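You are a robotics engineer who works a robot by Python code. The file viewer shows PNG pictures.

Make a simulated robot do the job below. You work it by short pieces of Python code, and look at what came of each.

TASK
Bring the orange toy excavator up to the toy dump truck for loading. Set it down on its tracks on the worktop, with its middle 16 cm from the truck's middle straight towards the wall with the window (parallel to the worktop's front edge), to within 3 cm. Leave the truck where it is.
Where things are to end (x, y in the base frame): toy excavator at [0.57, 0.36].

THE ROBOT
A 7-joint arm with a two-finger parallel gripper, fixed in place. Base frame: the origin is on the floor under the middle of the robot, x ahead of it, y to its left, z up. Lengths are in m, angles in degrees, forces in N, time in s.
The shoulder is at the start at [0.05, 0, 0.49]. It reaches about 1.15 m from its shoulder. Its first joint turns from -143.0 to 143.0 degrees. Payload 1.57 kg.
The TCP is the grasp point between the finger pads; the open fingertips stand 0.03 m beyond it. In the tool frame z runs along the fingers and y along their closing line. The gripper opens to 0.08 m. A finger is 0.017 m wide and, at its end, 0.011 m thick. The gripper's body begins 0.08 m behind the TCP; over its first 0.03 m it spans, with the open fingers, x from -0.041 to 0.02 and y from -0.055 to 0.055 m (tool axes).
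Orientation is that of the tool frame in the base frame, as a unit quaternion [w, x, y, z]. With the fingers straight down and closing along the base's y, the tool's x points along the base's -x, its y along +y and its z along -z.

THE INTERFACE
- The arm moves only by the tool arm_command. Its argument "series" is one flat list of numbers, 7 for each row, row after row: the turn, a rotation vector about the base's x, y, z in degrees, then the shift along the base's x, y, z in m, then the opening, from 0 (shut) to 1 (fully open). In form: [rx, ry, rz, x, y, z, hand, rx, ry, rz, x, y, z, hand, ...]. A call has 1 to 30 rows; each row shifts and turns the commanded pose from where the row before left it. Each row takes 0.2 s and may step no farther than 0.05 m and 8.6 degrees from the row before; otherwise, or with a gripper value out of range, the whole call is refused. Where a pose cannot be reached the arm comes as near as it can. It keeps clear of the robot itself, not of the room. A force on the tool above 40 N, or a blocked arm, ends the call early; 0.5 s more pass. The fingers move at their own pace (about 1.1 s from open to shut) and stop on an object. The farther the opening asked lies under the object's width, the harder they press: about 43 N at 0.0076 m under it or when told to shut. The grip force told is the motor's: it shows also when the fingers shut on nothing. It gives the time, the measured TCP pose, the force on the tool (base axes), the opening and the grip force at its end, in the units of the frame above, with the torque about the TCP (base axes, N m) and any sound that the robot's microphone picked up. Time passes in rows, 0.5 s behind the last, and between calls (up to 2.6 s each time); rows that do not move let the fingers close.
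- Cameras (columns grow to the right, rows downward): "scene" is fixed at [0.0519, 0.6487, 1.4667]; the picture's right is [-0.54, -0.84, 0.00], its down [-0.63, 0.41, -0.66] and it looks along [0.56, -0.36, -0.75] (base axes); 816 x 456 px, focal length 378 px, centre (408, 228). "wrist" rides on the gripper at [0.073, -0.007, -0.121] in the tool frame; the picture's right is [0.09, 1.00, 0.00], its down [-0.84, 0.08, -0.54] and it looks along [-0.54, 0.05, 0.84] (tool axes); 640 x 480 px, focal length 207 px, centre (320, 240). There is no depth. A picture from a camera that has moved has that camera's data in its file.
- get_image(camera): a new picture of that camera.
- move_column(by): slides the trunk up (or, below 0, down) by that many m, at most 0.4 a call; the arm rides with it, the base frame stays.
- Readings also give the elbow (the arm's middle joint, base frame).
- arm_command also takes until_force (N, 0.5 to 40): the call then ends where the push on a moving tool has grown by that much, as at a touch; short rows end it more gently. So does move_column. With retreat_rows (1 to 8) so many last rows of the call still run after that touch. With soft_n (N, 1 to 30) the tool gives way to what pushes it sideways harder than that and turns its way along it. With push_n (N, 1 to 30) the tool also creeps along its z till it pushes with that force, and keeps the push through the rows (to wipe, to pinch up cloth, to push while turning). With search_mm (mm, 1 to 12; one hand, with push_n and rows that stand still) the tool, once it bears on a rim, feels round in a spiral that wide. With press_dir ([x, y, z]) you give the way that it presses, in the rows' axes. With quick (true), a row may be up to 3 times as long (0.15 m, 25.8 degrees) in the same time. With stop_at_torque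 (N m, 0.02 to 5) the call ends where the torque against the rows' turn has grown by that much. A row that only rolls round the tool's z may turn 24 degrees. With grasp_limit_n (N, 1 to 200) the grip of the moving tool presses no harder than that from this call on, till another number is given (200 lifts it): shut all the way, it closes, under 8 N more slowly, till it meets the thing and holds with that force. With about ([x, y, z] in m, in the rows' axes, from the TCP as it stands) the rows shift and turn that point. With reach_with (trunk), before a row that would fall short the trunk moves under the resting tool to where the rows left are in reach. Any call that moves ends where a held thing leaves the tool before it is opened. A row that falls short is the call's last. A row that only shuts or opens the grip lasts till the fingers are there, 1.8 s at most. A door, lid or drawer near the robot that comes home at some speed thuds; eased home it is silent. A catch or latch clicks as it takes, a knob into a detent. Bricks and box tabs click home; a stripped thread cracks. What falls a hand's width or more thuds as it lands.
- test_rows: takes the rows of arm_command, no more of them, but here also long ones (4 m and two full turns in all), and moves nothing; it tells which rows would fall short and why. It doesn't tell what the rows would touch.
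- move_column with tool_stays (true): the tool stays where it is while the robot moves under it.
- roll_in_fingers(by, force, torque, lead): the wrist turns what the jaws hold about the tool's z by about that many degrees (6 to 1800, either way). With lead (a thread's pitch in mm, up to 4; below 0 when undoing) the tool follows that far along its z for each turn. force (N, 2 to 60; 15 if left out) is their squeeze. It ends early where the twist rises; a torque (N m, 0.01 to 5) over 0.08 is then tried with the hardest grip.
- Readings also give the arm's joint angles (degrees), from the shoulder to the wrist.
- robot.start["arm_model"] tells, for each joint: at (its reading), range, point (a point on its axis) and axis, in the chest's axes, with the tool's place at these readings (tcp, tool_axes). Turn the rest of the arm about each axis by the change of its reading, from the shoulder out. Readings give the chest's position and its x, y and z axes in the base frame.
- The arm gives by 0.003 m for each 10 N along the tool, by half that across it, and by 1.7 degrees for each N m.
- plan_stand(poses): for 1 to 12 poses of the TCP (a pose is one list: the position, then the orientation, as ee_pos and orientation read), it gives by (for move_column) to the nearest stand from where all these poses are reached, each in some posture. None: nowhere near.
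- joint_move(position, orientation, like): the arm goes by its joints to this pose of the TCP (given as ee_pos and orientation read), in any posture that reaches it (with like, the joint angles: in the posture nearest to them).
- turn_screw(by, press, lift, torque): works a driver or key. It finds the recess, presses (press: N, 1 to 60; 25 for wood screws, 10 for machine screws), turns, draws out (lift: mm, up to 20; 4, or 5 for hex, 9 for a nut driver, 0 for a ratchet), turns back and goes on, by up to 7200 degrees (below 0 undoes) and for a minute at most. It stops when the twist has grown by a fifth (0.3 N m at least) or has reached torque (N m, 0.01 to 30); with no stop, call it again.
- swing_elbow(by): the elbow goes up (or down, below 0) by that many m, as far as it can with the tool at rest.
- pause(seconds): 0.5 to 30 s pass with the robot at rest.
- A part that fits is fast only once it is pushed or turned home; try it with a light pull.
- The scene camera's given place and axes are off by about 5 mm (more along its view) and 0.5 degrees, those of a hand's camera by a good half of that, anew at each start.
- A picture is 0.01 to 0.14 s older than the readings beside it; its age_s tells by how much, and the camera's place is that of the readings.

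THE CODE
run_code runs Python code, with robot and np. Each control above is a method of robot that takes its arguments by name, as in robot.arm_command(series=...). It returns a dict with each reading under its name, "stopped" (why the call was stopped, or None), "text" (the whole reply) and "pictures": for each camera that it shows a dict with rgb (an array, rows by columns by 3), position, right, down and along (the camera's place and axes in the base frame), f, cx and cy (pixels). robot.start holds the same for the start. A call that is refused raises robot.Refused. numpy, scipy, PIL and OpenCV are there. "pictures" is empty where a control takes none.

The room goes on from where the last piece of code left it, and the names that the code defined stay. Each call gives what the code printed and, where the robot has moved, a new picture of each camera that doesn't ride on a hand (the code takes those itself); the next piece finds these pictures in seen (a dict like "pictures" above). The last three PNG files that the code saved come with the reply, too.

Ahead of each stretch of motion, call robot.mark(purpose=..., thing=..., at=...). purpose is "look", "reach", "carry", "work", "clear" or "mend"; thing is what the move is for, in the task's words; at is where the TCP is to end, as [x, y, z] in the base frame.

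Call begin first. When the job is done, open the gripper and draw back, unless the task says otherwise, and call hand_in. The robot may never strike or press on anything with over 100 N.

Request:
begin()

```text
The code runs in /workdir/runs/start0.
time_s: 0.0
ee_pos: [0.2694, 0.5963, 0.7364]
orientation: [-0.001, 0.0, 1.0, -0.001]
force: [-0.2, 0.8, 0.8]
torque: [0.02, 0.02, -0.04]
gripper_width: 0.0799
grasp_force: 0.1
joint angles: [-66.5, 15.8, -1.8, 4.5, 2.7, 38.2, 70.3]
elbow: [0.1894, 0.3705, 0.9723]
trunk travel left (down, up): [-0.21, 0.0]
chest position: [0.0005, 0.0029, 0.5746]
chest axes: [[1.0, 0.0, -0.0005], [0.0, 1.0, -0.004], [0.0005, 0.004, 1.0]]
at 0 s; pictures: scene
```

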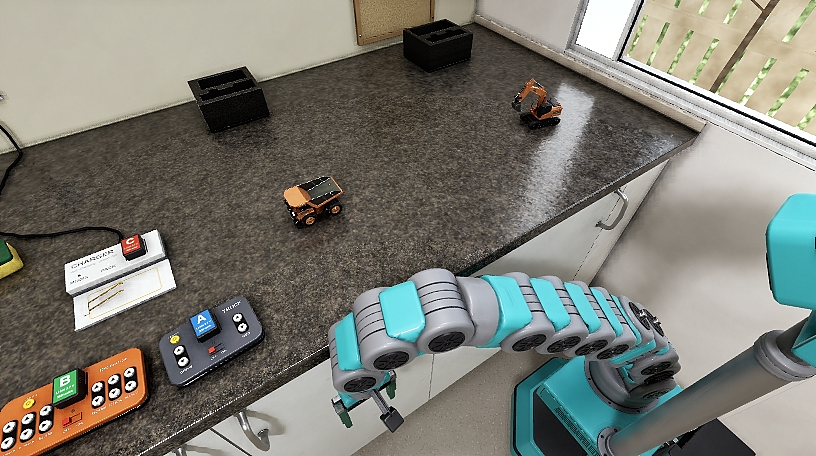

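```python
from PIL import Image
import cv2
s=robot.start
print({k:v for k,v in s.items() if k not in('pictures','text')})
p=s['pictures']['scene']
print({k:v for k,v in p.items() if k!='rgb'})
im=Image.fromarray(p['rgb']); im.resize((1632,912),Image.LANCZOS).save('scene0.png')
im.crop((490,60,590,145)).resize((1000,850),Image.LANCZOS).save('exc.png')
w=robot.get_image(camera='wrist')
pw=w['pictures']['wrist']
print({k:v for k,v in pw.items() if k!='rgb'})
Image.fromarray(pw['rgb']).resize((1280,960),Image.LANCZOS).save('w0.png')
```

```text
{'stopped': None, 'time_s': 0.0, 'ee_pos': [0.2694, 0.5963, 0.7364], 'orientation': [-0.001, 0.0, 1.0, -0.001], 'force': [-0.2, 0.8, 0.8], 'torque': [0.02, 0.02, -0.04], 'gripper_width': 0.0799, 'grasp_force': 0.1, 'joint angles': [-66.5, 15.8, -1.8, 4.5, 2.7, 38.2, 70.3], 'elbow': [0.1894, 0.3705, 0.9723], 'trunk travel left (down, up)': [-0.21, 0.0], 'chest position': [0.0005, 0.0029, 0.5746], 'chest axes': [[1.0, 0.0, -0.0005], [0.0, 1.0, -0.004], [0.0005, 0.004, 1.0]], 'arm_model': {'at': [-66.54, 15.76, -1.77, 4.5, 2.71, 38.17, 70.27], 'range': [[-141.0, 141.0], [-24.0, 37.0], [-36.0, 36.0], [-17.0, 37.0], [-164.0, 164.0], [-39.0, 39.0], [-172.0, 172.0]], 'point': [[0.0498, -0.002, -0.0847], [0.0724, 0.0496, 0.1311], [0.1124, 0.1471, 0.2291], [0.1885, 0.366, 0.398], [0.2106, 0.4275, 0.4283], [0.2686, 0.5896, 0.3819], [0.2686, 0.59, 0.3219]], 'axis': [[0.0005, 0.004, -1.0], [-2.7519, 1.1945, 0.0034], [0.5409, 1.2502, -1.4644], [-3.7344, 1.4238, -0.1638], [0.3071, 0.8539, 0.4201], [-2.8239, 1.0127, 0.0061], [0.0, 0.0061, -1.0]], 'slides': [False, False, False, False, False, False, False], 'tcp': [0.2686, 0.5909, 0.1669], 'tool_axes': [[-1.0, 0.0, 0.0], [0.0, 1.0, 0.0061], [0.0, 0.0061, -1.0]]}}
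{'position': array([0.0519, 0.6487, 1.4667]), 'right': array([-0.543 , -0.8398,  0.    ]), 'down': array([-0.6289,  0.4067, -0.6626]), 'along': array([ 0.5564, -0.3598, -0.7489]), 'f': 377.9, 'cx': 408.0, 'cy': 228.0, 'age_s': 0.053}
{'position': array([0.1967, 0.5895, 0.856 ]), 'right': array([-0.0915,  0.9958, -0.0016]), 'down': array([0.8375, 0.0778, 0.5408]), 'along': array([ 0.5387,  0.0481, -0.8411]), 'f': 207.4, 'cx': 320.0, 'cy': 240.0, 'age_s': 0.054}
at 0 s; pictures: scene0.png, exc.png, w0.png
```

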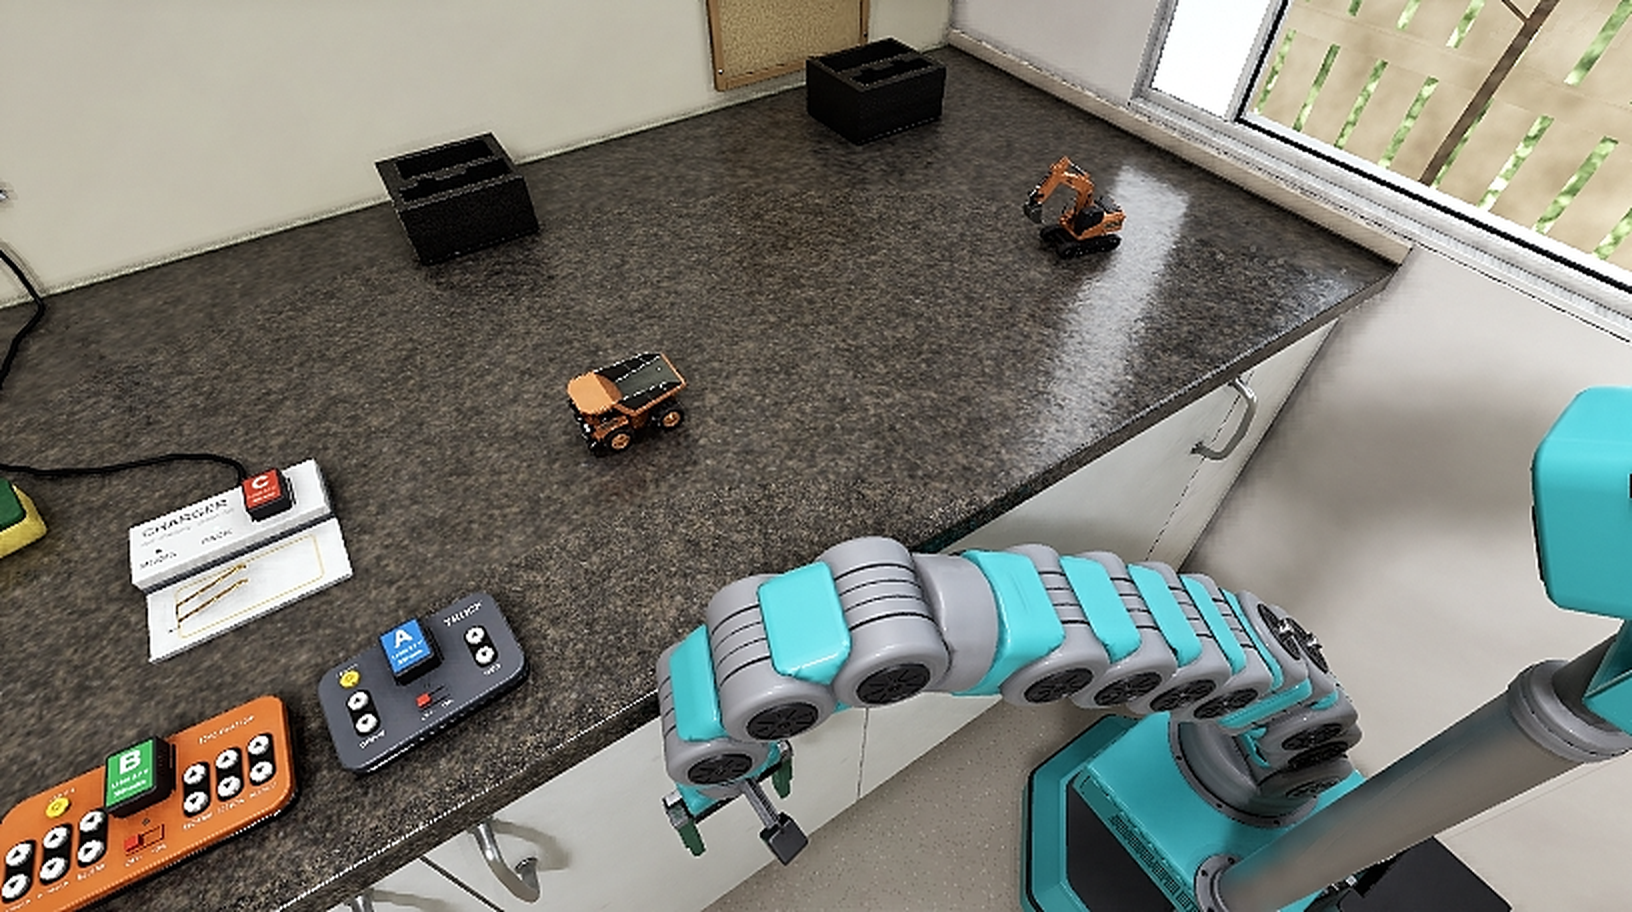

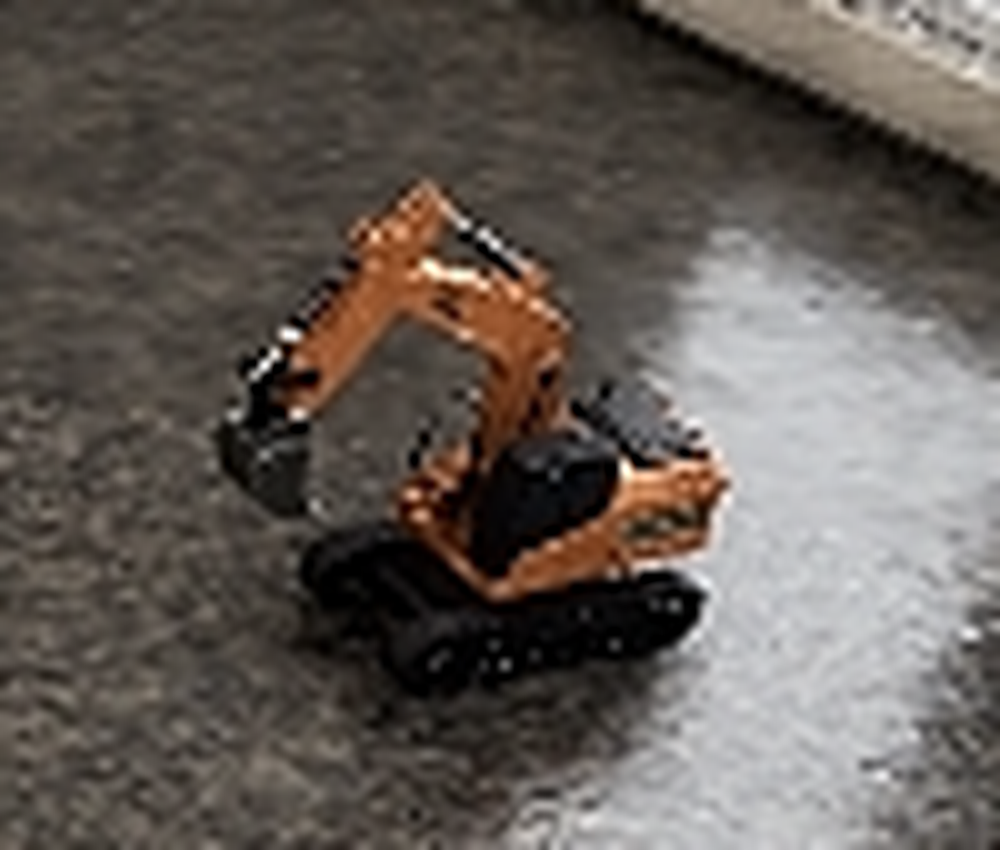

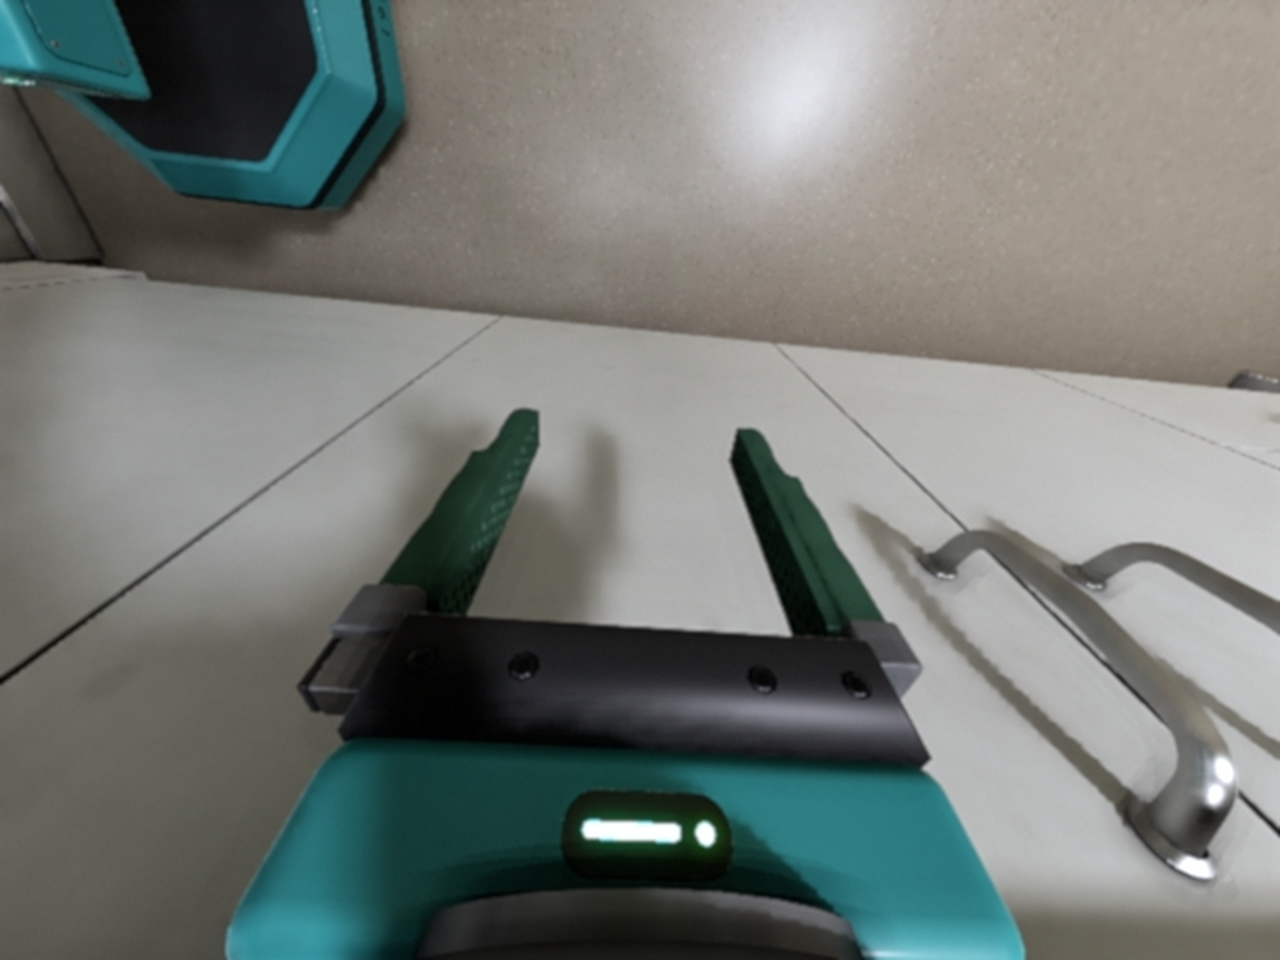

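```python
def ray(p,u,v):
    d=np.array(p['along'])+(u-p['cx'])/p['f']*np.array(p['right'])+(v-p['cy'])/p['f']*np.array(p['down'])
    return np.array(p['position']),d
def onz(p,u,v,z):
    o,d=ray(p,u,v); return o+d*(z-o[2])/d[2]
def proj(p,P):
    q=np.array(P)-np.array(p['position'])
    z=q@np.array(p['along'])
    return np.array([p['cx']+p['f']*(q@np.array(p['right']))/z,p['cy']+p['f']*(q@np.array(p['down']))/z])
ps=p
for z in (0.88,0.90,0.92,0.94):
    print(z)
    for n,(u,v) in dict(edge1=(696,137),edge2=(500,254),edge3=(325,351),edge4=(140,453),truckFwheel=(310,225),truckRwheel=(337,214),excfront=(533,129),excrear=(559,123),excfr2=(521,120),backcorner=(474,23),back=(100,124),wall=(690,130)).items():
        print('  ',n,onz(ps,u,v,z).round(3))
im.crop((270,160,360,240)).resize((990,880),Image.LANCZOS).save('truck.png')
im.crop((600,80,816,260)).resize((1080,900),Image.LANCZOS).save('corner.png')
```

```text
0.88
   edge1 [ 0.345 -0.444  0.88 ]
   edge2 [0.333 0.253 0.88 ]
   edge3 [0.338 0.623 0.88 ]
   edge4 [0.343 0.894 0.88 ]
   truckFwheel [0.606 0.534 0.88 ]
   truckRwheel [0.604 0.473 0.88 ]
   excfront [ 0.604 -0.11   0.88 ]
   excrear [ 0.586 -0.191  0.88 ]
   excfr2 [ 0.654 -0.114  0.88 ]
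   backcorner [ 1.261 -0.447  0.88 ]
   back [1.266 0.869 0.88 ]
   wall [ 0.371 -0.461  0.88 ]
0.9
   edge1 [ 0.335 -0.407  0.9  ]
   edge2 [0.324 0.266 0.9  ]
   edge3 [0.329 0.623 0.9  ]
   edge4 [0.333 0.886 0.9  ]
   truckFwheel [0.587 0.538 0.9  ]
   truckRwheel [0.585 0.479 0.9  ]
   excfront [ 0.585 -0.084  0.9  ]
   excrear [ 0.568 -0.162  0.9  ]
   excfr2 [ 0.633 -0.088  0.9  ]
   backcorner [ 1.22  -0.409  0.9  ]
   back [1.224 0.861 0.9  ]
   wall [ 0.361 -0.424  0.9  ]
0.92
   edge1 [ 0.325 -0.37   0.92 ]
   edge2 [0.314 0.28  0.92 ]
   edge3 [0.319 0.624 0.92 ]
   edge4 [0.323 0.877 0.92 ]
   truckFwheel [0.568 0.542 0.92 ]
   truckRwheel [0.566 0.485 0.92 ]
   excfront [ 0.567 -0.058  0.92 ]
   excrear [ 0.55  -0.134  0.92 ]
   excfr2 [ 0.613 -0.062  0.92 ]
   backcorner [ 1.179 -0.372  0.92 ]
   back [1.183 0.854 0.92 ]
   wall [ 0.35  -0.386  0.92 ]
0.94
   edge1 [ 0.315 -0.332  0.94 ]
   edge2 [0.304 0.293 0.94 ]
   edge3 [0.309 0.625 0.94 ]
   edge4 [0.313 0.869 0.94 ]
   truckFwheel [0.549 0.546 0.94 ]
   truckRwheel [0.548 0.491 0.94 ]
   excfront [ 0.548 -0.033  0.94 ]
   excrear [ 0.531 -0.105  0.94 ]
   excfr2 [ 0.592 -0.036  0.94 ]
   backcorner [ 1.137 -0.335  0.94 ]
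   back [1.142 0.846 0.94 ]
   wall [ 0.339 -0.348  0.94 ]
at 0 s; pictures: truck.png, corner.png
```

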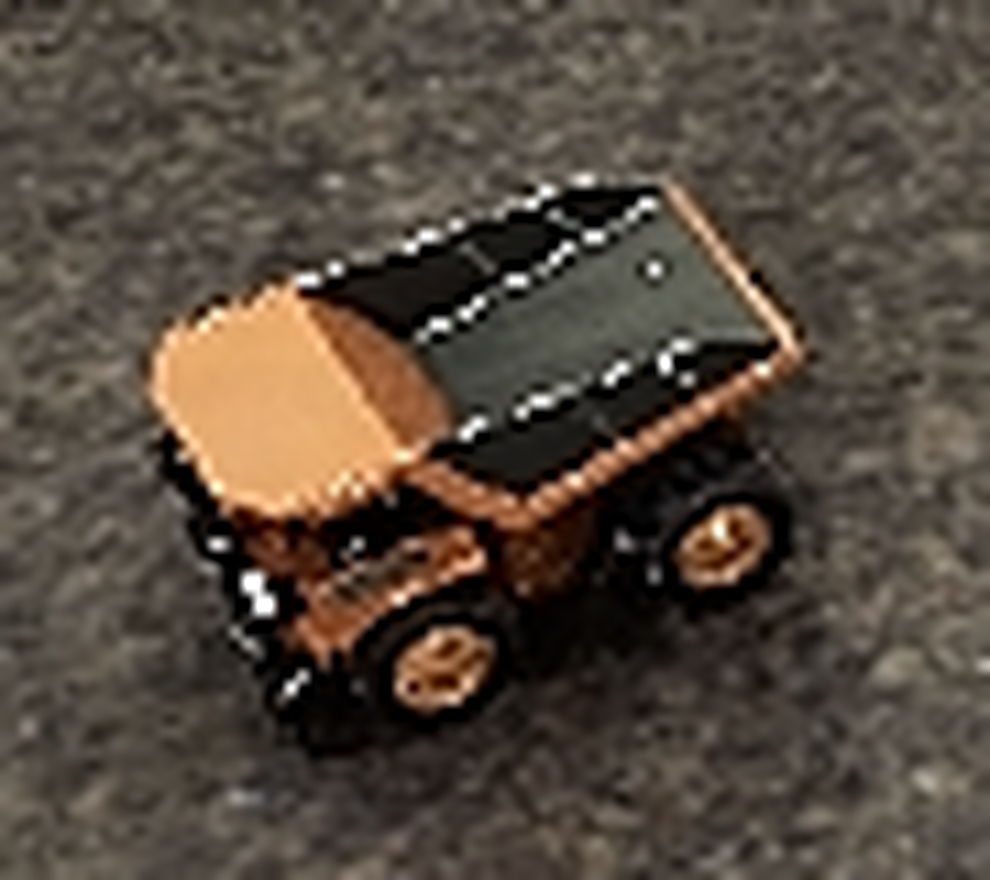

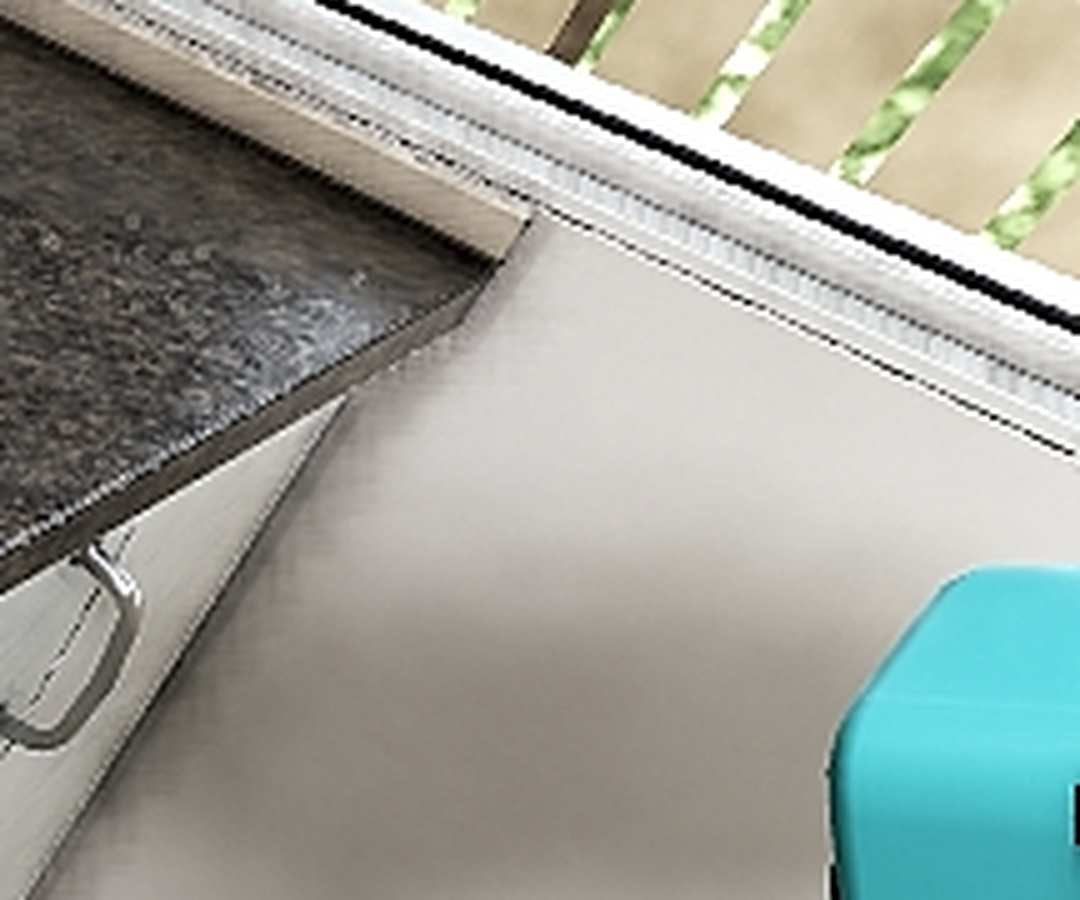

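```python
from scipy.spatial.transform import Rotation as Rot
R0=Rot.from_quat([0,1,0,0])  # xyzw: 180 about y
def q_of(R):
    x,y,z,w=R.as_quat(); return [float(w),float(x),float(y),float(z)]
def R_of(q): return Rot.from_quat([q[1],q[2],q[3],q[0]])
def tool(yaw,lean=0):
    # yaw: turn about z from start; lean: fingers point toward -tool x (the way the camera looks)
    return Rot.from_euler('z',yaw,degrees=True)*Rot.from_euler('y',-lean,degrees=True)*R0
print(tool(77,20).as_matrix().round(2))
for name,pos in (('pick',[0.56,-0.08,0.98]),('pickhi',[0.56,-0.08,1.06]),('pickhi2',[0.56,-0.08,1.12]),('place',[0.57,0.35,0.98]),('placehi',[0.57,0.35,1.03]),('placehi2',[0.57,0.35,1.08])):
    for yaw,lean in ((77,0),(77,15),(77,30),(77,45),(60,30)):
        try:
            r=robot.plan_stand(poses=[pos+q_of(tool(yaw,lean))])
            print(name,yaw,lean,r['text'][:200].replace('\n',' | '))
        except robot.Refused as e: print(name,yaw,lean,'refused',e)
```

```text
[[-0.21 -0.97  0.08]
 [-0.92  0.22  0.33]
 [-0.34 -0.   -0.94]]
pick 77 0 by: None
pick 77 15 by: None
pick 77 30 by: None
pick 77 45 by: None
pick 60 30 by: None
pickhi 77 0 by: None
pickhi 77 15 by: None
pickhi 77 30 by: None
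pickhi 77 45 by: None
pickhi 60 30 by: None
pickhi2 77 0 by: None
pickhi2 77 15 by: None
pickhi2 77 30 by: None
pickhi2 77 45 by: None
pickhi2 60 30 by: None
place 77 0 by: None
place 77 15 by: None
place 77 30 by: None
place 77 45 by: 0.0
place 60 30 by: None
placehi 77 0 by: None
placehi 77 15 by: None
placehi 77 30 by: None
placehi 77 45 by: None
placehi 60 30 by: None
placehi2 77 0 by: None
placehi2 77 15 by: None
placehi2 77 30 by: None
placehi2 77 45 by: None
placehi2 60 30 by: None
at 0 s; pictures: scene
```

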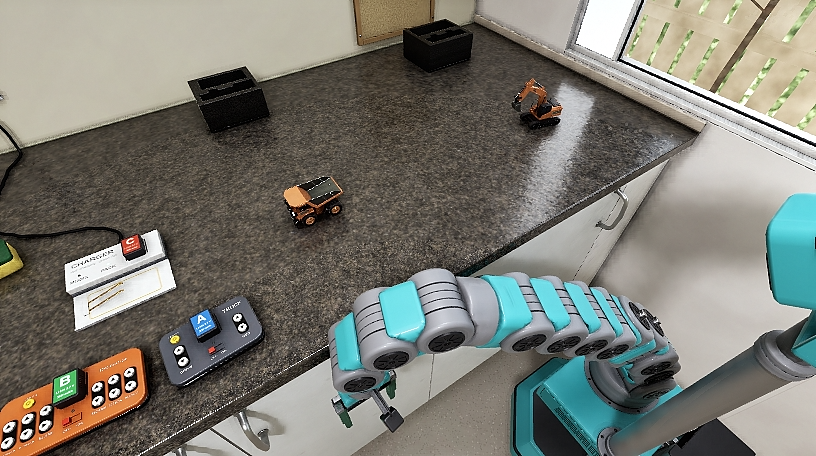

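```python
from scipy.optimize import least_squares
am=s['arm_model']; lim=np.array(am['range'])
CP=np.array(s['chest position']); CA=np.array(s['chest axes']).T
def rx(a): c,s_=np.cos(a),np.sin(a); return np.array([[1,0,0],[0,c,-s_],[0,s_,c]])
def ry(a): c,s_=np.cos(a),np.sin(a); return np.array([[c,0,s_],[0,1,0],[-s_,0,c]])
def rz(a): c,s_=np.cos(a),np.sin(a); return np.array([[c,-s_,0],[s_,c,0],[0,0,1]])
def fk(q,par=None,sg=(1,1,1)):
    z0,L2,L3,L4,d5,d6,L6,off=par if par is not None else PAR
    q=np.radians(q); R=CA@np.eye(3); P=np.array([0.05,0,0.49]); pts=[P.copy()]; key=[]
    R=rz(-q[0]); P=P+R[:,2]*z0
    for i in range(3):
        if i: P=P+R[:,2]*L2
        pts.append(P.copy()); R=R@ry(q[1])
    key.append(P.copy())
    for i in range(2):
        P=P+R[:,2]*L3; pts.append(P.copy()); R=R@rx(q[2])
    key.append(P.copy())
    for i in range(4):
        P=P+R[:,2]*L4; pts.append(P.copy()); R=R@ry(q[3])
    key.append(P.copy())
    P=P+R[:,2]*d5; pts.append(P.copy()); key.append(P.copy()); R=R@rz(q[4])
    for i in range(3):
        P=P+R[:,2]*(d6 if i==0 else L6); pts.append(P.copy()); R=R@ry(q[5])
    key.append(P.copy())
    P=P+R[:,2]*0.06; pts.append(P.copy()); key.append(P.copy()); R=R@rz(q[6]+np.radians(off))
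    P=P+R[:,2]*0.155; pts.append(P.copy()); key.append(P.copy())
    return P,R,np.array(pts),np.array(key)
PAR=[0.088,0.0705,0.072,0.072,0.072,0.064,0.0715,0]
obs=np.array([CP+CA@np.array(x) for x in am['point'][1:]+[am['tcp']]])
P,R,pts,key=fk(am['at']); print(np.c_[key,obs].round(4)); print(R.round(3))
def res(x):
    P,R,pts,key=fk(am['at'],x); return np.r_[(key-obs).ravel(),0.1*(Rot.from_matrix(R)*R_of(s['orientation']).inv()).as_rotvec()]
f=least_squares(res,PAR); print(f.x.round(4),np.abs(f.fun).max()); PAR=f.x
```

```text
[[0.0723 0.0514 0.7059 0.073  0.053  0.7055]
 [0.1124 0.1493 0.8036 0.113  0.1509 0.8031]
 [0.1885 0.3689 0.9718 0.1892 0.3705 0.971 ]
 [0.2106 0.4305 1.0018 0.2113 0.4321 1.0011]
 [0.2686 0.5924 0.9556 0.2693 0.594  0.954 ]
 [0.2686 0.5926 0.8956 0.2693 0.5942 0.894 ]
 [0.2686 0.593  0.7406 0.2692 0.5945 0.739 ]]
[[-1.    -0.    -0.   ]
 [-0.     1.     0.003]
 [ 0.     0.003 -1.   ]]
[0.0833 0.0728 0.072  0.072  0.0721 0.063  0.072  0.003 ] 0.000454186719980144
at 0 s; pictures: none, as the robot has not moved
```

```python
def ik(pos,R,q0=None,n=1,seed=0,margin=0.0):
    rng=np.random.default_rng(seed); best=None
    Rm=R.as_matrix()
    def r_(q):
        P,Rq,_,_=fk(q); return np.r_[(P-pos),0.2*Rot.from_matrix(Rq@Rm.T).as_rotvec()]
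    for i in range(n):
        if i==0 and q0 is not None: qq=np.array(q0,float)
        else:
            az=-np.degrees(np.arctan2(pos[1],pos[0]-0.05))
            qq=np.array([az+rng.normal()*25,rng.uniform(0,12),rng.normal()*10,rng.uniform(0,15),rng.normal()*40,rng.uniform(10,35),rng.uniform(-150,150)])
        qq=np.clip(qq,lim[:,0]+margin+.01,lim[:,1]-margin-.01)
        f=least_squares(r_,qq,bounds=(lim[:,0]+margin,lim[:,1]-margin),max_nfev=60)
        e=np.linalg.norm(f.fun)
        if best is None or e<best[0]: best=(e,f.x)
        if e<1e-4: break
    return best
def ikdir(pos,d,n=3):
    # direction only
    rng=np.random.default_rng(0); best=None
    def r_(q):
        P,Rq,_,_=fk(np.r_[q,0]); return np.r_[(P-pos),0.2*(Rq[:,2]-d)]
    for i in range(n):
        az=-np.degrees(np.arctan2(pos[1],pos[0]-0.05))
        qq=np.array([az+rng.normal()*10*i,8,0,8,rng.normal()*20*i,30])
        f=least_squares(r_,qq,bounds=(lim[:6,0],lim[:6,1]),max_nfev=50)
        e=np.linalg.norm(f.fun)
        if best is None or e<best[0]: best=(e,f.x)
        if e<1e-4: break
    return best
import time
t=time.time()
for name,pos in (('pick',[0.56,-0.08,0.975]),('place',[0.57,0.35,0.975])):
    print(name)
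    print('az   ',list(range(0,81,10)))
    for az in (-103,-60,-13,30,45,60,77,90):
        row=[]
        for lean in range(0,81,10):
            d=np.array([np.sin(np.radians(lean))*np.cos(np.radians(az)),np.sin(np.radians(lean))*np.sin(np.radians(az)),-np.cos(np.radians(lean))])
            e,q=ikdir(np.array(pos),d,1); row.append(int(e*1000))
        print(az,row)
print(time.time()-t)
```

```text
pick
az    [0, 10, 20, 30, 40, 50, 60, 70, 80]
-103 [62, 63, 62, 59, 55, 49, 42, 34, 26]
-60 [62, 43, 22, 1, 0, 0, 0, 0, 0]
-13 [62, 32, 2, 0, 0, 0, 0, 0, 0]
30 [62, 38, 14, 0, 0, 0, 0, 0, 0]
45 [62, 44, 24, 4, 0, 0, 0, 0, 0]
60 [62, 51, 37, 23, 8, 0, 0, 0, 0]
77 [62, 59, 54, 47, 39, 30, 20, 11, 2]
90 [62, 66, 67, 67, 64, 60, 55, 48, 41]
place
az    [0, 10, 20, 30, 40, 50, 60, 70, 80]
-103 [87, 108, 127, 143, 155, 161, 158, 148, 134]
-60 [87, 88, 86, 81, 73, 63, 51, 38, 24]
-13 [87, 66, 45, 22, 0, 0, 0, 0, 0]
30 [87, 58, 28, 0, 0, 0, 0, 0, 0]
45 [87, 58, 29, 0, 0, 0, 0, 0, 0]
60 [87, 60, 33, 6, 0, 0, 0, 0, 0]
77 [87, 65, 42, 19, 0, 0, 0, 0, 0]
90 [87, 70, 51, 31, 11, 0, 0, 0, 0]
4.412633895874023
at 0 s; pictures: none, as the robot has not moved
```

```python
ZT=0.94
def c2p(x,y): return (490+x/10,60+y/10)
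a=onz(ps,*c2p(425,697),ZT); b=onz(ps,*c2p(680,640),ZT)
h=(a-b)/np.linalg.norm(a-b); print(a,b,np.degrees(np.arctan2(h[1],h[0])))
nl=np.array([h[1],-h[0],0]) # lateral, away from robot
def onplane(p,u,v,P0,n):
    o,d=ray(p,u,v); return o+d*((P0-o)@n)/(d@n)
def loc(P): return np.array([(P-a)@h,(P-a)@nl,P[2]-ZT]).round(3)
for n,(x,y),lat in (('track front',(385,660),0),('track rear',(705,600),0),('track top',(560,595),0),('house fb',(495,597),0.002),('house rb',(708,548),0.002),('house rt',(725,480),0.002),('cab top f',(545,480),0.002),('cab top r',(617,455),0.002),('house far front',(402,505),0.042),('far track front',(300,570),0.044),
                 ('boom apex',(425,182),0.022),('boom knee',(565,320),0.022),('bucket front',(220,440),0.022),('bucket low',(300,515),0.022),('boom foot',(460,520),0.022),('boom under knee',(490,360),0.022)):
    print(n,loc(onplane(ps,*c2p(x,y),a+nl*lat,nl)))
g=np.asarray(ps['rgb']).astype(float)[60:145,490:590]
g=(np.clip(g/255,0,1)**0.55*255).astype(np.uint8)
Image.fromarray(g).resize((1200,1020),Image.BICUBIC).save('exc.png')
```

```text
[ 0.54621897 -0.02939513  0.94      ] [ 0.52969427 -0.09974235  0.94      ] 76.78077009580495
track front [0.015 0.    0.014]
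track rear [-0.076 -0.     0.01 ]
track top [-0.031 -0.     0.021]
house fb [-0.014  0.002  0.023]
house rb [-0.073  0.002  0.024]
house rt [-0.071  0.002  0.043]
cab top f [-0.018  0.002  0.053]
cab top r [-0.037  0.002  0.056]
house far front [-0.013  0.042  0.025]
far track front [0.011 0.044 0.011]
boom apex [0.021 0.022 0.123]
boom knee [-0.028  0.022  0.081]
bucket front [0.06  0.022 0.068]
bucket low [0.032 0.022 0.043]
boom foot [-0.014  0.022  0.032]
boom under knee [-0.01   0.022  0.075]
at 0 s; pictures: exc.png
```

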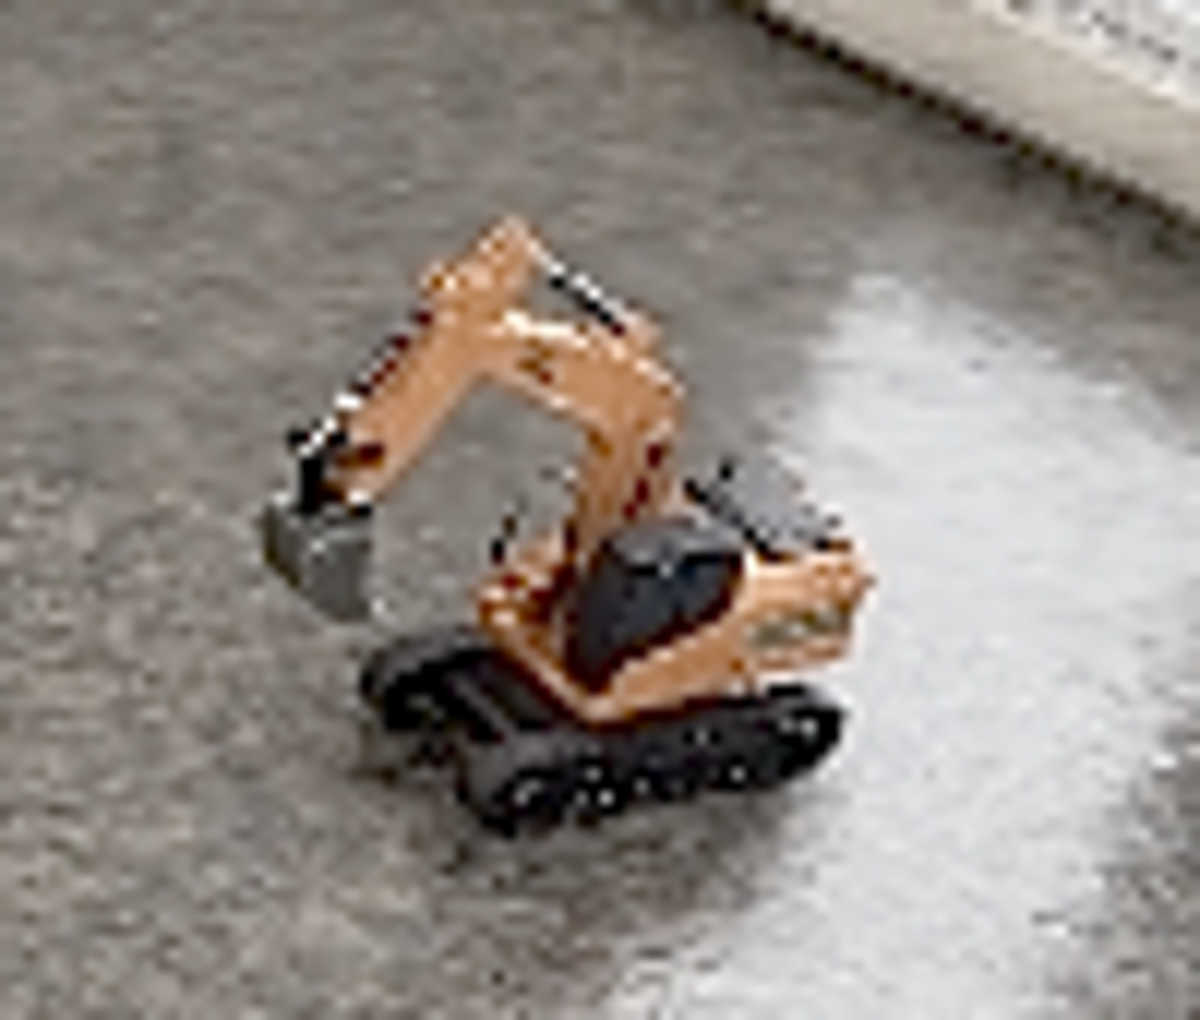

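```python
XE=0.315
def clear(q):
    P,R,pts,key=fk(q)
    seg=np.concatenate([np.linspace(pts[i],pts[i+1],6) for i in range(len(pts)-2)])
    dx=np.maximum(XE-seg[:,0],0); dz=np.maximum(seg[:,2]-ZT,0)
    d=np.hypot(dx,dz); i=d.argmin(); return d[i],seg[i]
print('start',clear(am['at']))
for name,pos,yaws in (('pick',[0.56,-0.085,0.98],(-13,)),('pre',[0.49,-0.065,1.05],(-13,)),('place',[0.57,0.34,0.98],(-13,0,10)),('placehi',[0.57,0.34,1.02],(-13,0,10))):
    for yaw in yaws:
        for lean in (30,35,40,45,50,55,60):
            # lean outward: fingers toward azimuth yaw
            e,q=ik(np.array(pos),tool(yaw,lean),q0=[-np.degrees(np.arctan2(pos[1],pos[0]-.05)),5,0,12,0,25,0],n=2)
            d,pt=clear(q)
            print(name,yaw,lean,round(e,4),q.round(0),round(d,3),pt.round(2))
```

```text
start (np.float64(0.045694290011578764), array([0.26930571, 0.59403977, 0.93000476]))
pick -13 30 0.0 [10.  4. -1. 10. -1. 32.  4.] 0.174 [ 0.48 -0.07  1.11]
pick -13 35 0.0 [10.  2. -1. 13. -1. 29.  4.] 0.167 [ 0.47 -0.07  1.11]
pick -13 40 0.0 [10.  1. -1. 15.  0. 26.  4.] 0.159 [ 0.46 -0.06  1.1 ]
pick -13 45 0.0 [11. -1. -2. 18.  1. 22.  4.] 0.15 [ 0.45 -0.06  1.09]
pick -13 50 0.0 [ 9. -2. -1. 20. -2. 19.  5.] 0.14 [ 0.44 -0.06  1.08]
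pick -13 55 0.0 [ 6. -3.  0. 22. -8. 16.  9.] 0.129 [ 0.44 -0.06  1.07]
pick -13 60 0.0 [10. -4. -2. 23.  1. 13.  4.] 0.118 [ 0.43 -0.05  1.06]
pre -13 30 0.0 [ -7.   3.   3.   6. -16.  39.   6.] 0.21 [ 0.12 -0.01  1.01]
pre -13 35 0.0 [11.  1. -2. 10.  2. 35.  4.] 0.237 [ 0.4  -0.05  1.18]
pre -13 40 0.0 [ 3. -1.  0. 12. -7. 31.  7.] 0.229 [ 0.39 -0.04  1.17]
pre -13 45 0.0 [17. -2. -4. 15.  9. 28.  0.] 0.22 [ 0.38 -0.04  1.16]
pre -13 50 0.0 [19. -4. -4. 17. 12. 25. -1.] 0.21 [ 0.37 -0.04  1.15]
pre -13 55 0.0 [ 8. -5. -2. 19. -2. 21.  6.] 0.199 [ 0.37 -0.04  1.14]
pre -13 60 0.0 [ 7. -6. -2. 21. -3. 18.  7.] 0.188 [ 0.36 -0.03  1.13]
place -13 30 0.0223 [-49.  13.   0.  -0. -32.  39.  39.] 0.095 [0.23 0.21 0.99]
place -13 35 0.0108 [-50.  14.   0.  -1. -36.  39.  38.] 0.094 [0.23 0.22 0.98]
place -13 40 0.0 [-53.  14.   1.  -1. -41.  39.  38.] 0.097 [0.23 0.23 0.98]
place -13 45 0.0 [-36.  11.  -8.   4. -26.  35.  47.] 0.123 [0.2  0.19 0.99]
place -13 50 0.0 [-22.   9. -14.   5. -15.  33.  50.] 0.137 [0.2  0.2  1.01]
place -13 55 0.0076 [-38.   9.  -8.   8. -31.  30.  52.] 0.136 [0.45 0.37 1.08]
place -13 60 0.0 [-51.   7.  -3.  12. -48.  27.  63.] 0.118 [0.44 0.37 1.06]
place 0 30 0.0117 [-45.  13.   0.  -1. -24.  39.  28.] 0.089 [0.24 0.18 0.98]
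place 0 35 0.0 [-34.  13.  -5.  -1. -16.  39.  31.] 0.083 [0.24 0.18 0.98]
place 0 40 0.0 [-28.  10.  -8.   4. -11.  34.  35.] 0.125 [0.21 0.16 1.  ]
place 0 45 0.0 [-41.   8.  -3.   8. -24.  30.  38.] 0.15 [0.46 0.34 1.09]
place 0 50 0.0 [-33.   6.  -8.  11. -17.  27.  41.] 0.14 [0.45 0.34 1.08]
place 0 55 0.0 [-31.   5. -10.  13. -17.  24.  44.] 0.129 [0.44 0.34 1.07]
place 0 60 0.0 [-32.   4. -11.  15. -20.  21.  48.] 0.117 [0.44 0.34 1.06]
place 10 30 0.0058 [-42.  13.   0.  -1. -17.  39.  20.] 0.083 [0.24 0.17 0.98]
place 10 35 0.0 [-24.  11.  -7.   2.  -2.  36.  24.] 0.1 [0.23 0.14 0.98]
place 10 40 0.0 [-30.   8.  -6.   7.  -8.  31.  25.] 0.145 [0.19 0.13 1.  ]
place 10 45 0.0 [-30.   6.  -6.  10.  -8.  27.  27.] 0.15 [0.46 0.32 1.09]
place 10 50 0.0 [-31.   5.  -7.  12. -10.  23.  30.] 0.14 [0.45 0.32 1.08]
place 10 55 0.0 [-46.   4.  -1.  15. -32.  21.  39.] 0.129 [0.44 0.32 1.07]
place 10 60 0.0 [-41.   3.  -4.  17. -29.  18.  42.] 0.117 [0.44 0.32 1.06]
placehi -13 30 0.0399 [-48.  13.  -0.  -1. -33.  39.  37.] 0.102 [0.22 0.2  0.98]
placehi -13 35 0.0284 [-49.  13.  -1.  -2. -36.  39.  36.] 0.1 [0.23 0.21 0.99]
placehi -13 40 0.017 [-49.  14.  -1.  -2. -40.  39.  35.] 0.097 [0.23 0.23 0.98]
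placehi -13 45 0.0057 [-49.  15.  -2.  -3. -43.  39.  35.] 0.093 [0.23 0.24 0.97]
placehi -13 50 0.0 [-32.  13. -10.  -1. -29.  37.  42.] 0.102 [0.22 0.2  0.97]
placehi -13 55 0.0 [-25.  10. -13.   3. -22.  34.  48.] 0.133 [0.19 0.18 0.99]
placehi -13 60 0.0 [  4.  12. -25.  -6. -11.  39.  49.] 0.062 [0.25 0.18 0.95]
placehi 0 30 0.0297 [-44.  13.  -0.  -2. -24.  39.  27.] 0.095 [0.23 0.18 0.99]
placehi 0 35 0.0169 [-45.  13.  -1.  -2. -27.  39.  26.] 0.093 [0.23 0.19 0.98]
placehi 0 40 0.0042 [-45.  14.  -1.  -3. -30.  39.  25.] 0.091 [0.23 0.2  0.98]
placehi 0 45 0.0 [-39.  10.  -4.   3. -24.  34.  33.] 0.127 [0.2  0.16 0.99]
placehi 0 50 0.0 [-41.   8.  -4.   7. -27.  30.  37.] 0.16 [0.17 0.14 1.01]
placehi 0 55 0.0 [-48.   7.  -2.  10. -37.  27.  43.] 0.169 [0.44 0.34 1.11]
placehi 0 60 0.0 [-34.   5.  -9.  12. -23.  24.  44.] 0.158 [0.44 0.34 1.1 ]
placehi 10 30 0.024 [-41.  13.  -0.  -2. -17.  39.  19.] 0.09 [0.23 0.16 0.98]
placehi 10 35 0.0104 [-42.  13.  -1.  -3. -20.  39.  18.] 0.087 [0.24 0.18 0.98]
placehi 10 40 0.0 [-41.  12.  -1.  -0. -20.  36.  20.] 0.107 [0.22 0.16 0.98]
placehi 10 45 0.0 [-23.   8.  -9.   4.  -3.  32.  25.] 0.14 [0.19 0.13 1.  ]
placehi 10 50 0.0 [-22.   6. -10.   8.  -1.  27.  26.] 0.174 [0.16 0.13 1.02]
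placehi 10 55 0.0 [-19.   4. -12.  11.   2.  24.  27.] 0.169 [0.44 0.32 1.11]
placehi 10 60 0.0 [-21.   3. -12.  13.  -1.  20.  29.] 0.157 [0.44 0.32 1.1 ]
at 0 s; pictures: none, as the robot has not moved
```

```python
from scipy.interpolate import CubicSpline, PchipInterpolator
def leanR(az,lean,yaw):
    ax=np.array([-np.sin(np.radians(az)),np.cos(np.radians(az)),0])
    return Rot.from_rotvec(-ax*np.radians(lean))*Rot.from_euler('z',yaw,degrees=True)*R0
def path(W,step=0.046,ang=7.5,ramp=3,n=None):
    P=np.array([w[0] for w in W],float); Rs=[w[1] for w in W]
    rv=np.array([(R*Rs[0].inv()).as_rotvec() for R in Rs])
    d=np.r_[0,np.cumsum(np.maximum(np.linalg.norm(np.diff(P,axis=0),axis=1),np.linalg.norm(np.diff(rv,axis=0),axis=1)*0.3))]
    cs=CubicSpline(d,np.c_[P,rv],bc_type='natural')
    u=np.linspace(0,d[-1],1000); X=cs(u)
    c=np.r_[0,np.cumsum(np.maximum(np.linalg.norm(np.diff(X[:,:3],axis=0),axis=1)/step,np.degrees(np.linalg.norm(np.diff(X[:,3:],axis=0),axis=1))/ang))]
    N=1
    while True:
        w=np.array([min(1,(i+1)/(ramp+1),(N-i)/(ramp+1)) for i in range(N)])
        if w.sum()>=c[-1]: break
        N+=1
    t=np.cumsum(w)/w.sum()*c[-1]
    Y=cs(np.interp(t,c,u))
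    return [(y[:3],Rot.from_rotvec(y[3:])*Rs[0]) for y in Y]
def rows(start,poses,hand):
    out=[]; p0,r0=start
    for i,(p_,r_) in enumerate(poses):
        hnd=hand[i] if hasattr(hand,'__len__') else hand
        out+= [float(x) for x in np.r_[np.degrees((r_*r0.inv()).as_rotvec()),p_-p0,hnd]]
        p0,r0=p_,r_
    return out
HB=np.array([[x,y,z] for x in(-0.041,0.02) for y in(-0.06,0.06) for z in(-0.08,-0.12)]+[[x,y,0.03] for x in(-.009,.009) for y in(-.051,.051)]+[[0.1,y,z] for y in(-.03,.02) for z in(-.14,-.1)])
def handclear(p_,r_):
    Q=p_+r_.apply(HB); return np.hypot(np.maximum(XE-Q[:,0],0),np.maximum(Q[:,2]-ZT,0)).min()
def check(poses,q):
    for p_,r_ in poses:
        e,q=ik(p_,r_,q0=q); print(p_.round(3),round(e,4),q.round(0),'arm',round(clear(q)[0],3),'hand',round(handclear(p_,r_),3))
    return q
cur=(np.array(s['ee_pos']),R_of(s['orientation']))
W=[cur,([0.215,0.555,0.79],leanR(50,6,0)),([0.195,0.46,0.94],leanR(45,24,0)),([0.25,0.31,1.07],leanR(28,42,0)),([0.37,0.10,1.105],leanR(3,50,-6)),([0.474,-0.057,1.055],tool(-13,50))]
poses=path(W,ramp=2); print(len(poses)); check(poses,np.array(am['at']))
ser=rows(cur,poses,1.0)
print(robot.test_rows(series=ser)['text'])
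```

```text
22
[0.259 0.589 0.745] 0.0019 [-67.  15.  -2.   5.   3.  38.  71.] arm 0.057 hand 0.016
[0.238 0.575 0.763] 0.0047 [-68.  13.  -3.   7.   3.  37.  72.] arm 0.08 hand 0.038
[0.213 0.553 0.794] 0.0057 [-69.  11.  -3.   9.   4.  36.  74.] arm 0.112 hand 0.067
[0.197 0.53  0.83 ] 0.0041 [-69.   8.  -4.  11.   3.  35.  74.] arm 0.142 hand 0.086
[0.191 0.506 0.869] 0.0 [-69.   6.  -5.  12.   4.  34.  74.] arm 0.17 hand 0.097
[0.191 0.482 0.908] 0.0 [-68.   4.  -6.  12.   3.  34.  73.] arm 0.196 hand 0.106
[0.196 0.456 0.946] 0.0 [-67.   3.  -6.  12.   1.  34.  71.] arm 0.221 hand 0.099
[0.204 0.427 0.98 ] 0.0 [-66.   1.  -6.  12.  -1.  34.  69.] arm 0.243 hand 0.089
[0.214 0.395 1.012] 0.0 [-64.  -0.  -6.  12.  -3.  34.  66.] arm 0.262 hand 0.083
[0.227 0.36  1.039] 0.0 [-62.  -1.  -7.  12.  -6.  34.  62.] arm 0.265 hand 0.087
[0.243 0.324 1.063] 0.0 [-63.  -2.  -6.  12. -11.  34.  59.] arm 0.265 hand 0.097
[0.262 0.286 1.081] 0.0 [-60.  -3.  -5.  12. -14.  34.  54.] arm 0.265 hand 0.105
[0.282 0.247 1.095] 0.0 [-58.  -4.  -5.  13. -18.  34.  50.] arm 0.265 hand 0.115
[0.304 0.208 1.103] 0.0 [-56.  -4.  -4.  13. -22.  34.  47.] arm 0.265 hand 0.125
[0.328 0.169 1.108] 0.0 [-50.  -5.  -3.  13. -23.  33.  41.] arm 0.265 hand 0.132
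[0.352 0.129 1.108] 0.0 [-47.  -5.  -2.  14. -27.  33.  38.] arm 0.265 hand 0.134
[0.376 0.091 1.104] 0.0 [-43.  -6.  -0.  15. -30.  32.  35.] arm 0.265 hand 0.132
[0.401 0.053 1.095] 0.0 [-39.  -6.   2.  16. -33.  31.  32.] arm 0.256 hand 0.125
[0.425 0.016 1.083] 0.0 [-41.  -6.   4.  16. -42.  30.  33.] arm 0.242 hand 0.115
[ 0.45  -0.021  1.07 ] 0.0001 [-36.  -6.   6.  17. -45.  29.  30.] arm 0.229 hand 0.102
[ 0.466 -0.045  1.06 ] 0.0001 [-33.  -6.   7.  17. -46.  29.  29.] arm 0.22 hand 0.093
[ 0.474 -0.057  1.055] 0.0 [-30.  -5.   8.  17. -46.  28.  28.] arm 0.215 hand 0.089
would fall short: row 7, 9, 10, 11, 12, 13, 14 (row 7: the arm would meet the robot's body; short by 0.032 m and 3.0 degrees; another posture of the arm reaches the last pose; with reach_with the robot looks for a place from which the rows are in reach)
at 0 s; pictures: scene
```

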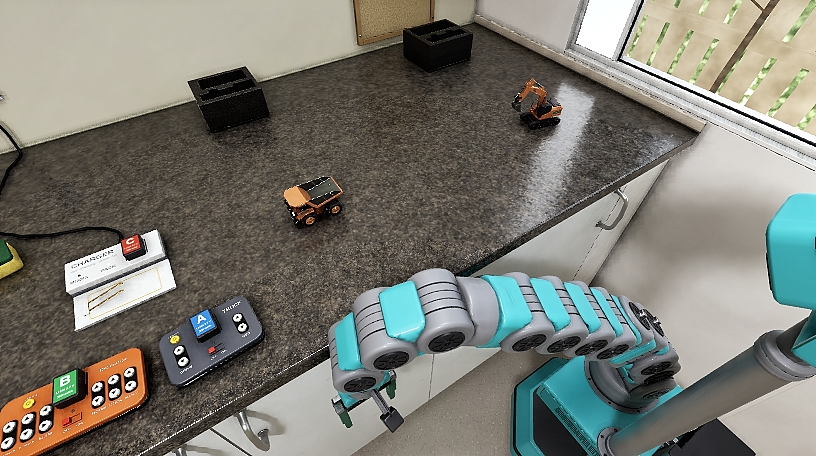

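```python
W=[cur,([0.232,0.58,0.795],leanR(60,7,0)),([0.222,0.545,0.94],leanR(60,28,0)),([0.30,0.45,1.06],leanR(48,47,0)),([0.43,0.20,1.095],leanR(18,50,-4)),([0.474,-0.057,1.055],tool(-13,50))]
poses=path(W,ramp=2); print(len(poses)); check(poses,np.array(am['at']))
ser=rows(cur,poses,1.0)
print(robot.test_rows(series=ser)['text'])
```

```text
23
[0.261 0.593 0.748] 0.0 [-66.  15.  -2.   5.   3.  38.  71.] arm 0.056 hand 0.014
[0.244 0.586 0.773] 0.0 [-68.  13.  -2.   6.   3.  37.  72.] arm 0.077 hand 0.033
[0.225 0.576 0.812] 0.0 [-69.  11.  -3.   8.   3.  35.  73.] arm 0.105 hand 0.055
[0.216 0.567 0.856] 0.0 [-70.   9.  -3.   8.   2.  34.  74.] arm 0.136 hand 0.068
[0.215 0.557 0.9  ] 0.0 [-70.   8.  -3.   9.   1.  33.  74.] arm 0.164 hand 0.075
[0.223 0.544 0.943] 0.0 [-69.   6.  -3.   9.  -0.  32.  73.] arm 0.19 hand 0.074
[0.237 0.525 0.981] 0.0 [-75.   5.  -0.  10. -10.  31.  72.] arm 0.21 hand 0.056
[0.257 0.502 1.014] 0.0 [-80.   4.   2.  10. -19.  30.  72.] arm 0.225 hand 0.043
[0.281 0.475 1.042] 0.0 [-82.   2.   3.  11. -25.  29.  70.] arm 0.237 hand 0.054
[0.305 0.443 1.064] 0.0 [-79.   1.   3.  11. -26.  29.  67.] arm 0.245 hand 0.072
[0.329 0.409 1.08 ] 0.0 [-76.   0.   3.  12. -28.  29.  64.] arm 0.25 hand 0.089
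[0.353 0.371 1.091] 0.0 [-72.  -0.   3.  12. -28.  29.  60.] arm 0.254 hand 0.101
[0.375 0.332 1.097] 0.0 [-68.  -1.   3.  12. -29.  29.  56.] arm 0.258 hand 0.109
[0.395 0.292 1.099] 0.0 [-59.  -1.   2.  12. -25.  29.  50.] arm 0.258 hand 0.114
[0.412 0.25  1.099] 0.0 [-50.  -2.   1.  13. -20.  29.  44.] arm 0.257 hand 0.115
[0.428 0.207 1.096] 0.0 [-47.  -2.   1.  13. -23.  29.  41.] arm 0.255 hand 0.115
[0.44  0.164 1.091] 0.0 [-44.  -3.   2.  14. -26.  29.  37.] arm 0.251 hand 0.113
[0.45  0.12  1.085] 0.0 [-40.  -3.   3.  14. -28.  29.  35.] arm 0.246 hand 0.11
[0.458 0.076 1.079] 0.0 [-33.  -4.   3.  15. -27.  28.  30.] arm 0.24 hand 0.105
[0.464 0.032 1.071] 0.0 [-29.  -4.   4.  16. -30.  28.  28.] arm 0.232 hand 0.1
[ 0.469 -0.013  1.063] 0.0 [-25.  -5.   5.  16. -32.  27.  25.] arm 0.224 hand 0.095
[ 0.472 -0.042  1.058] 0.0 [-22.  -5.   5.  17. -34.  27.  23.] arm 0.218 hand 0.091
[ 0.474 -0.057  1.055] 0.0 [-20.  -5.   6.  17. -35.  27.  23.] arm 0.215 hand 0.089
every row is in reach
at 0 s; pictures: scene
```

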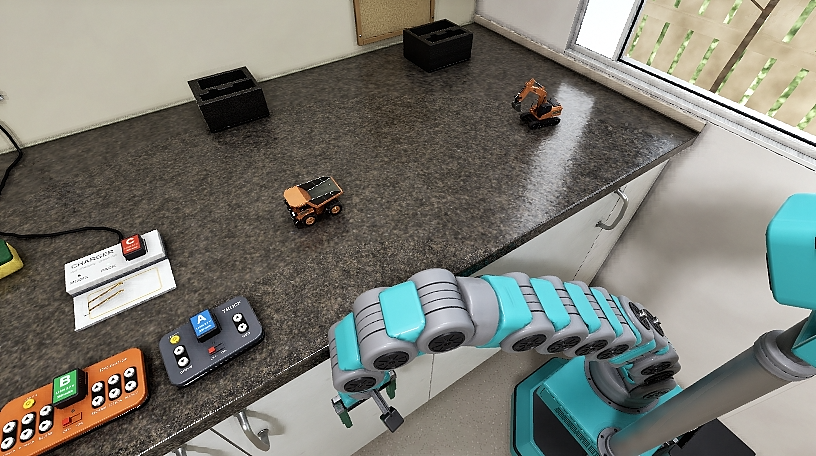

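```python
W=[cur,([0.228,0.58,0.785],leanR(60,6,0)),([0.212,0.55,0.945],leanR(62,28,0)),([0.29,0.46,1.072],leanR(50,47,0)),([0.43,0.20,1.097],leanR(18,50,-4)),([0.474,-0.057,1.055],tool(-13,50))]
poses=path(W,ramp=2); print(len(poses)); print([round(handclear(*x),3) for x in poses])
ser=rows(cur,poses,1.0)
t=robot.test_rows(series=ser)['text']; print(t)
def show(r):
    print({k:r[k] for k in ('stopped','time_s','ee_pos','orientation','force','torque','gripper_width','grasp_force','joint angles') if k in r}); 
    print([l for l in r['text'].split('\n') if 'sound' in l.lower() or 'short' in l.lower()])
if t.startswith('every row'):
    robot.mark(purpose='reach',thing='toy excavator',at=[0.556,-0.076,0.98])
    r=robot.arm_command(series=ser); show(r); cur=poses[-1]
    pw1=robot.get_image(camera='wrist')['pictures']['wrist']
    Image.fromarray(pw1['rgb']).rotate(180).resize((1280,960),Image.LANCZOS).save('w1.png')
```

```text
24
[np.float64(0.015), np.float64(0.037), np.float64(0.062), np.float64(0.076), np.float64(0.083), np.float64(0.088), np.float64(0.073), np.float64(0.058), np.float64(0.062), np.float64(0.075), np.float64(0.093), np.float64(0.106), np.float64(0.115), np.float64(0.119), np.float64(0.12), np.float64(0.119), np.float64(0.117), np.float64(0.113), np.float64(0.109), np.float64(0.105), np.float64(0.1), np.float64(0.094), np.float64(0.091), np.float64(0.089)]
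every row is in reach
{'stopped': None, 'time_s': 6.4, 'ee_pos': [0.4738, -0.0579, 1.0555], 'orientation': [0.42, 0.103, 0.9, -0.048], 'force': [-0.5, 0.6, -0.7], 'torque': [0.0, 0.03, 0.0], 'gripper_width': 0.0799, 'grasp_force': 0.1, 'joint angles': [-53.1, -7.6, 11.9, 17.0, -69.0, 32.0, 37.1]}
[]
at 6 s; pictures: scene, w1.png
```

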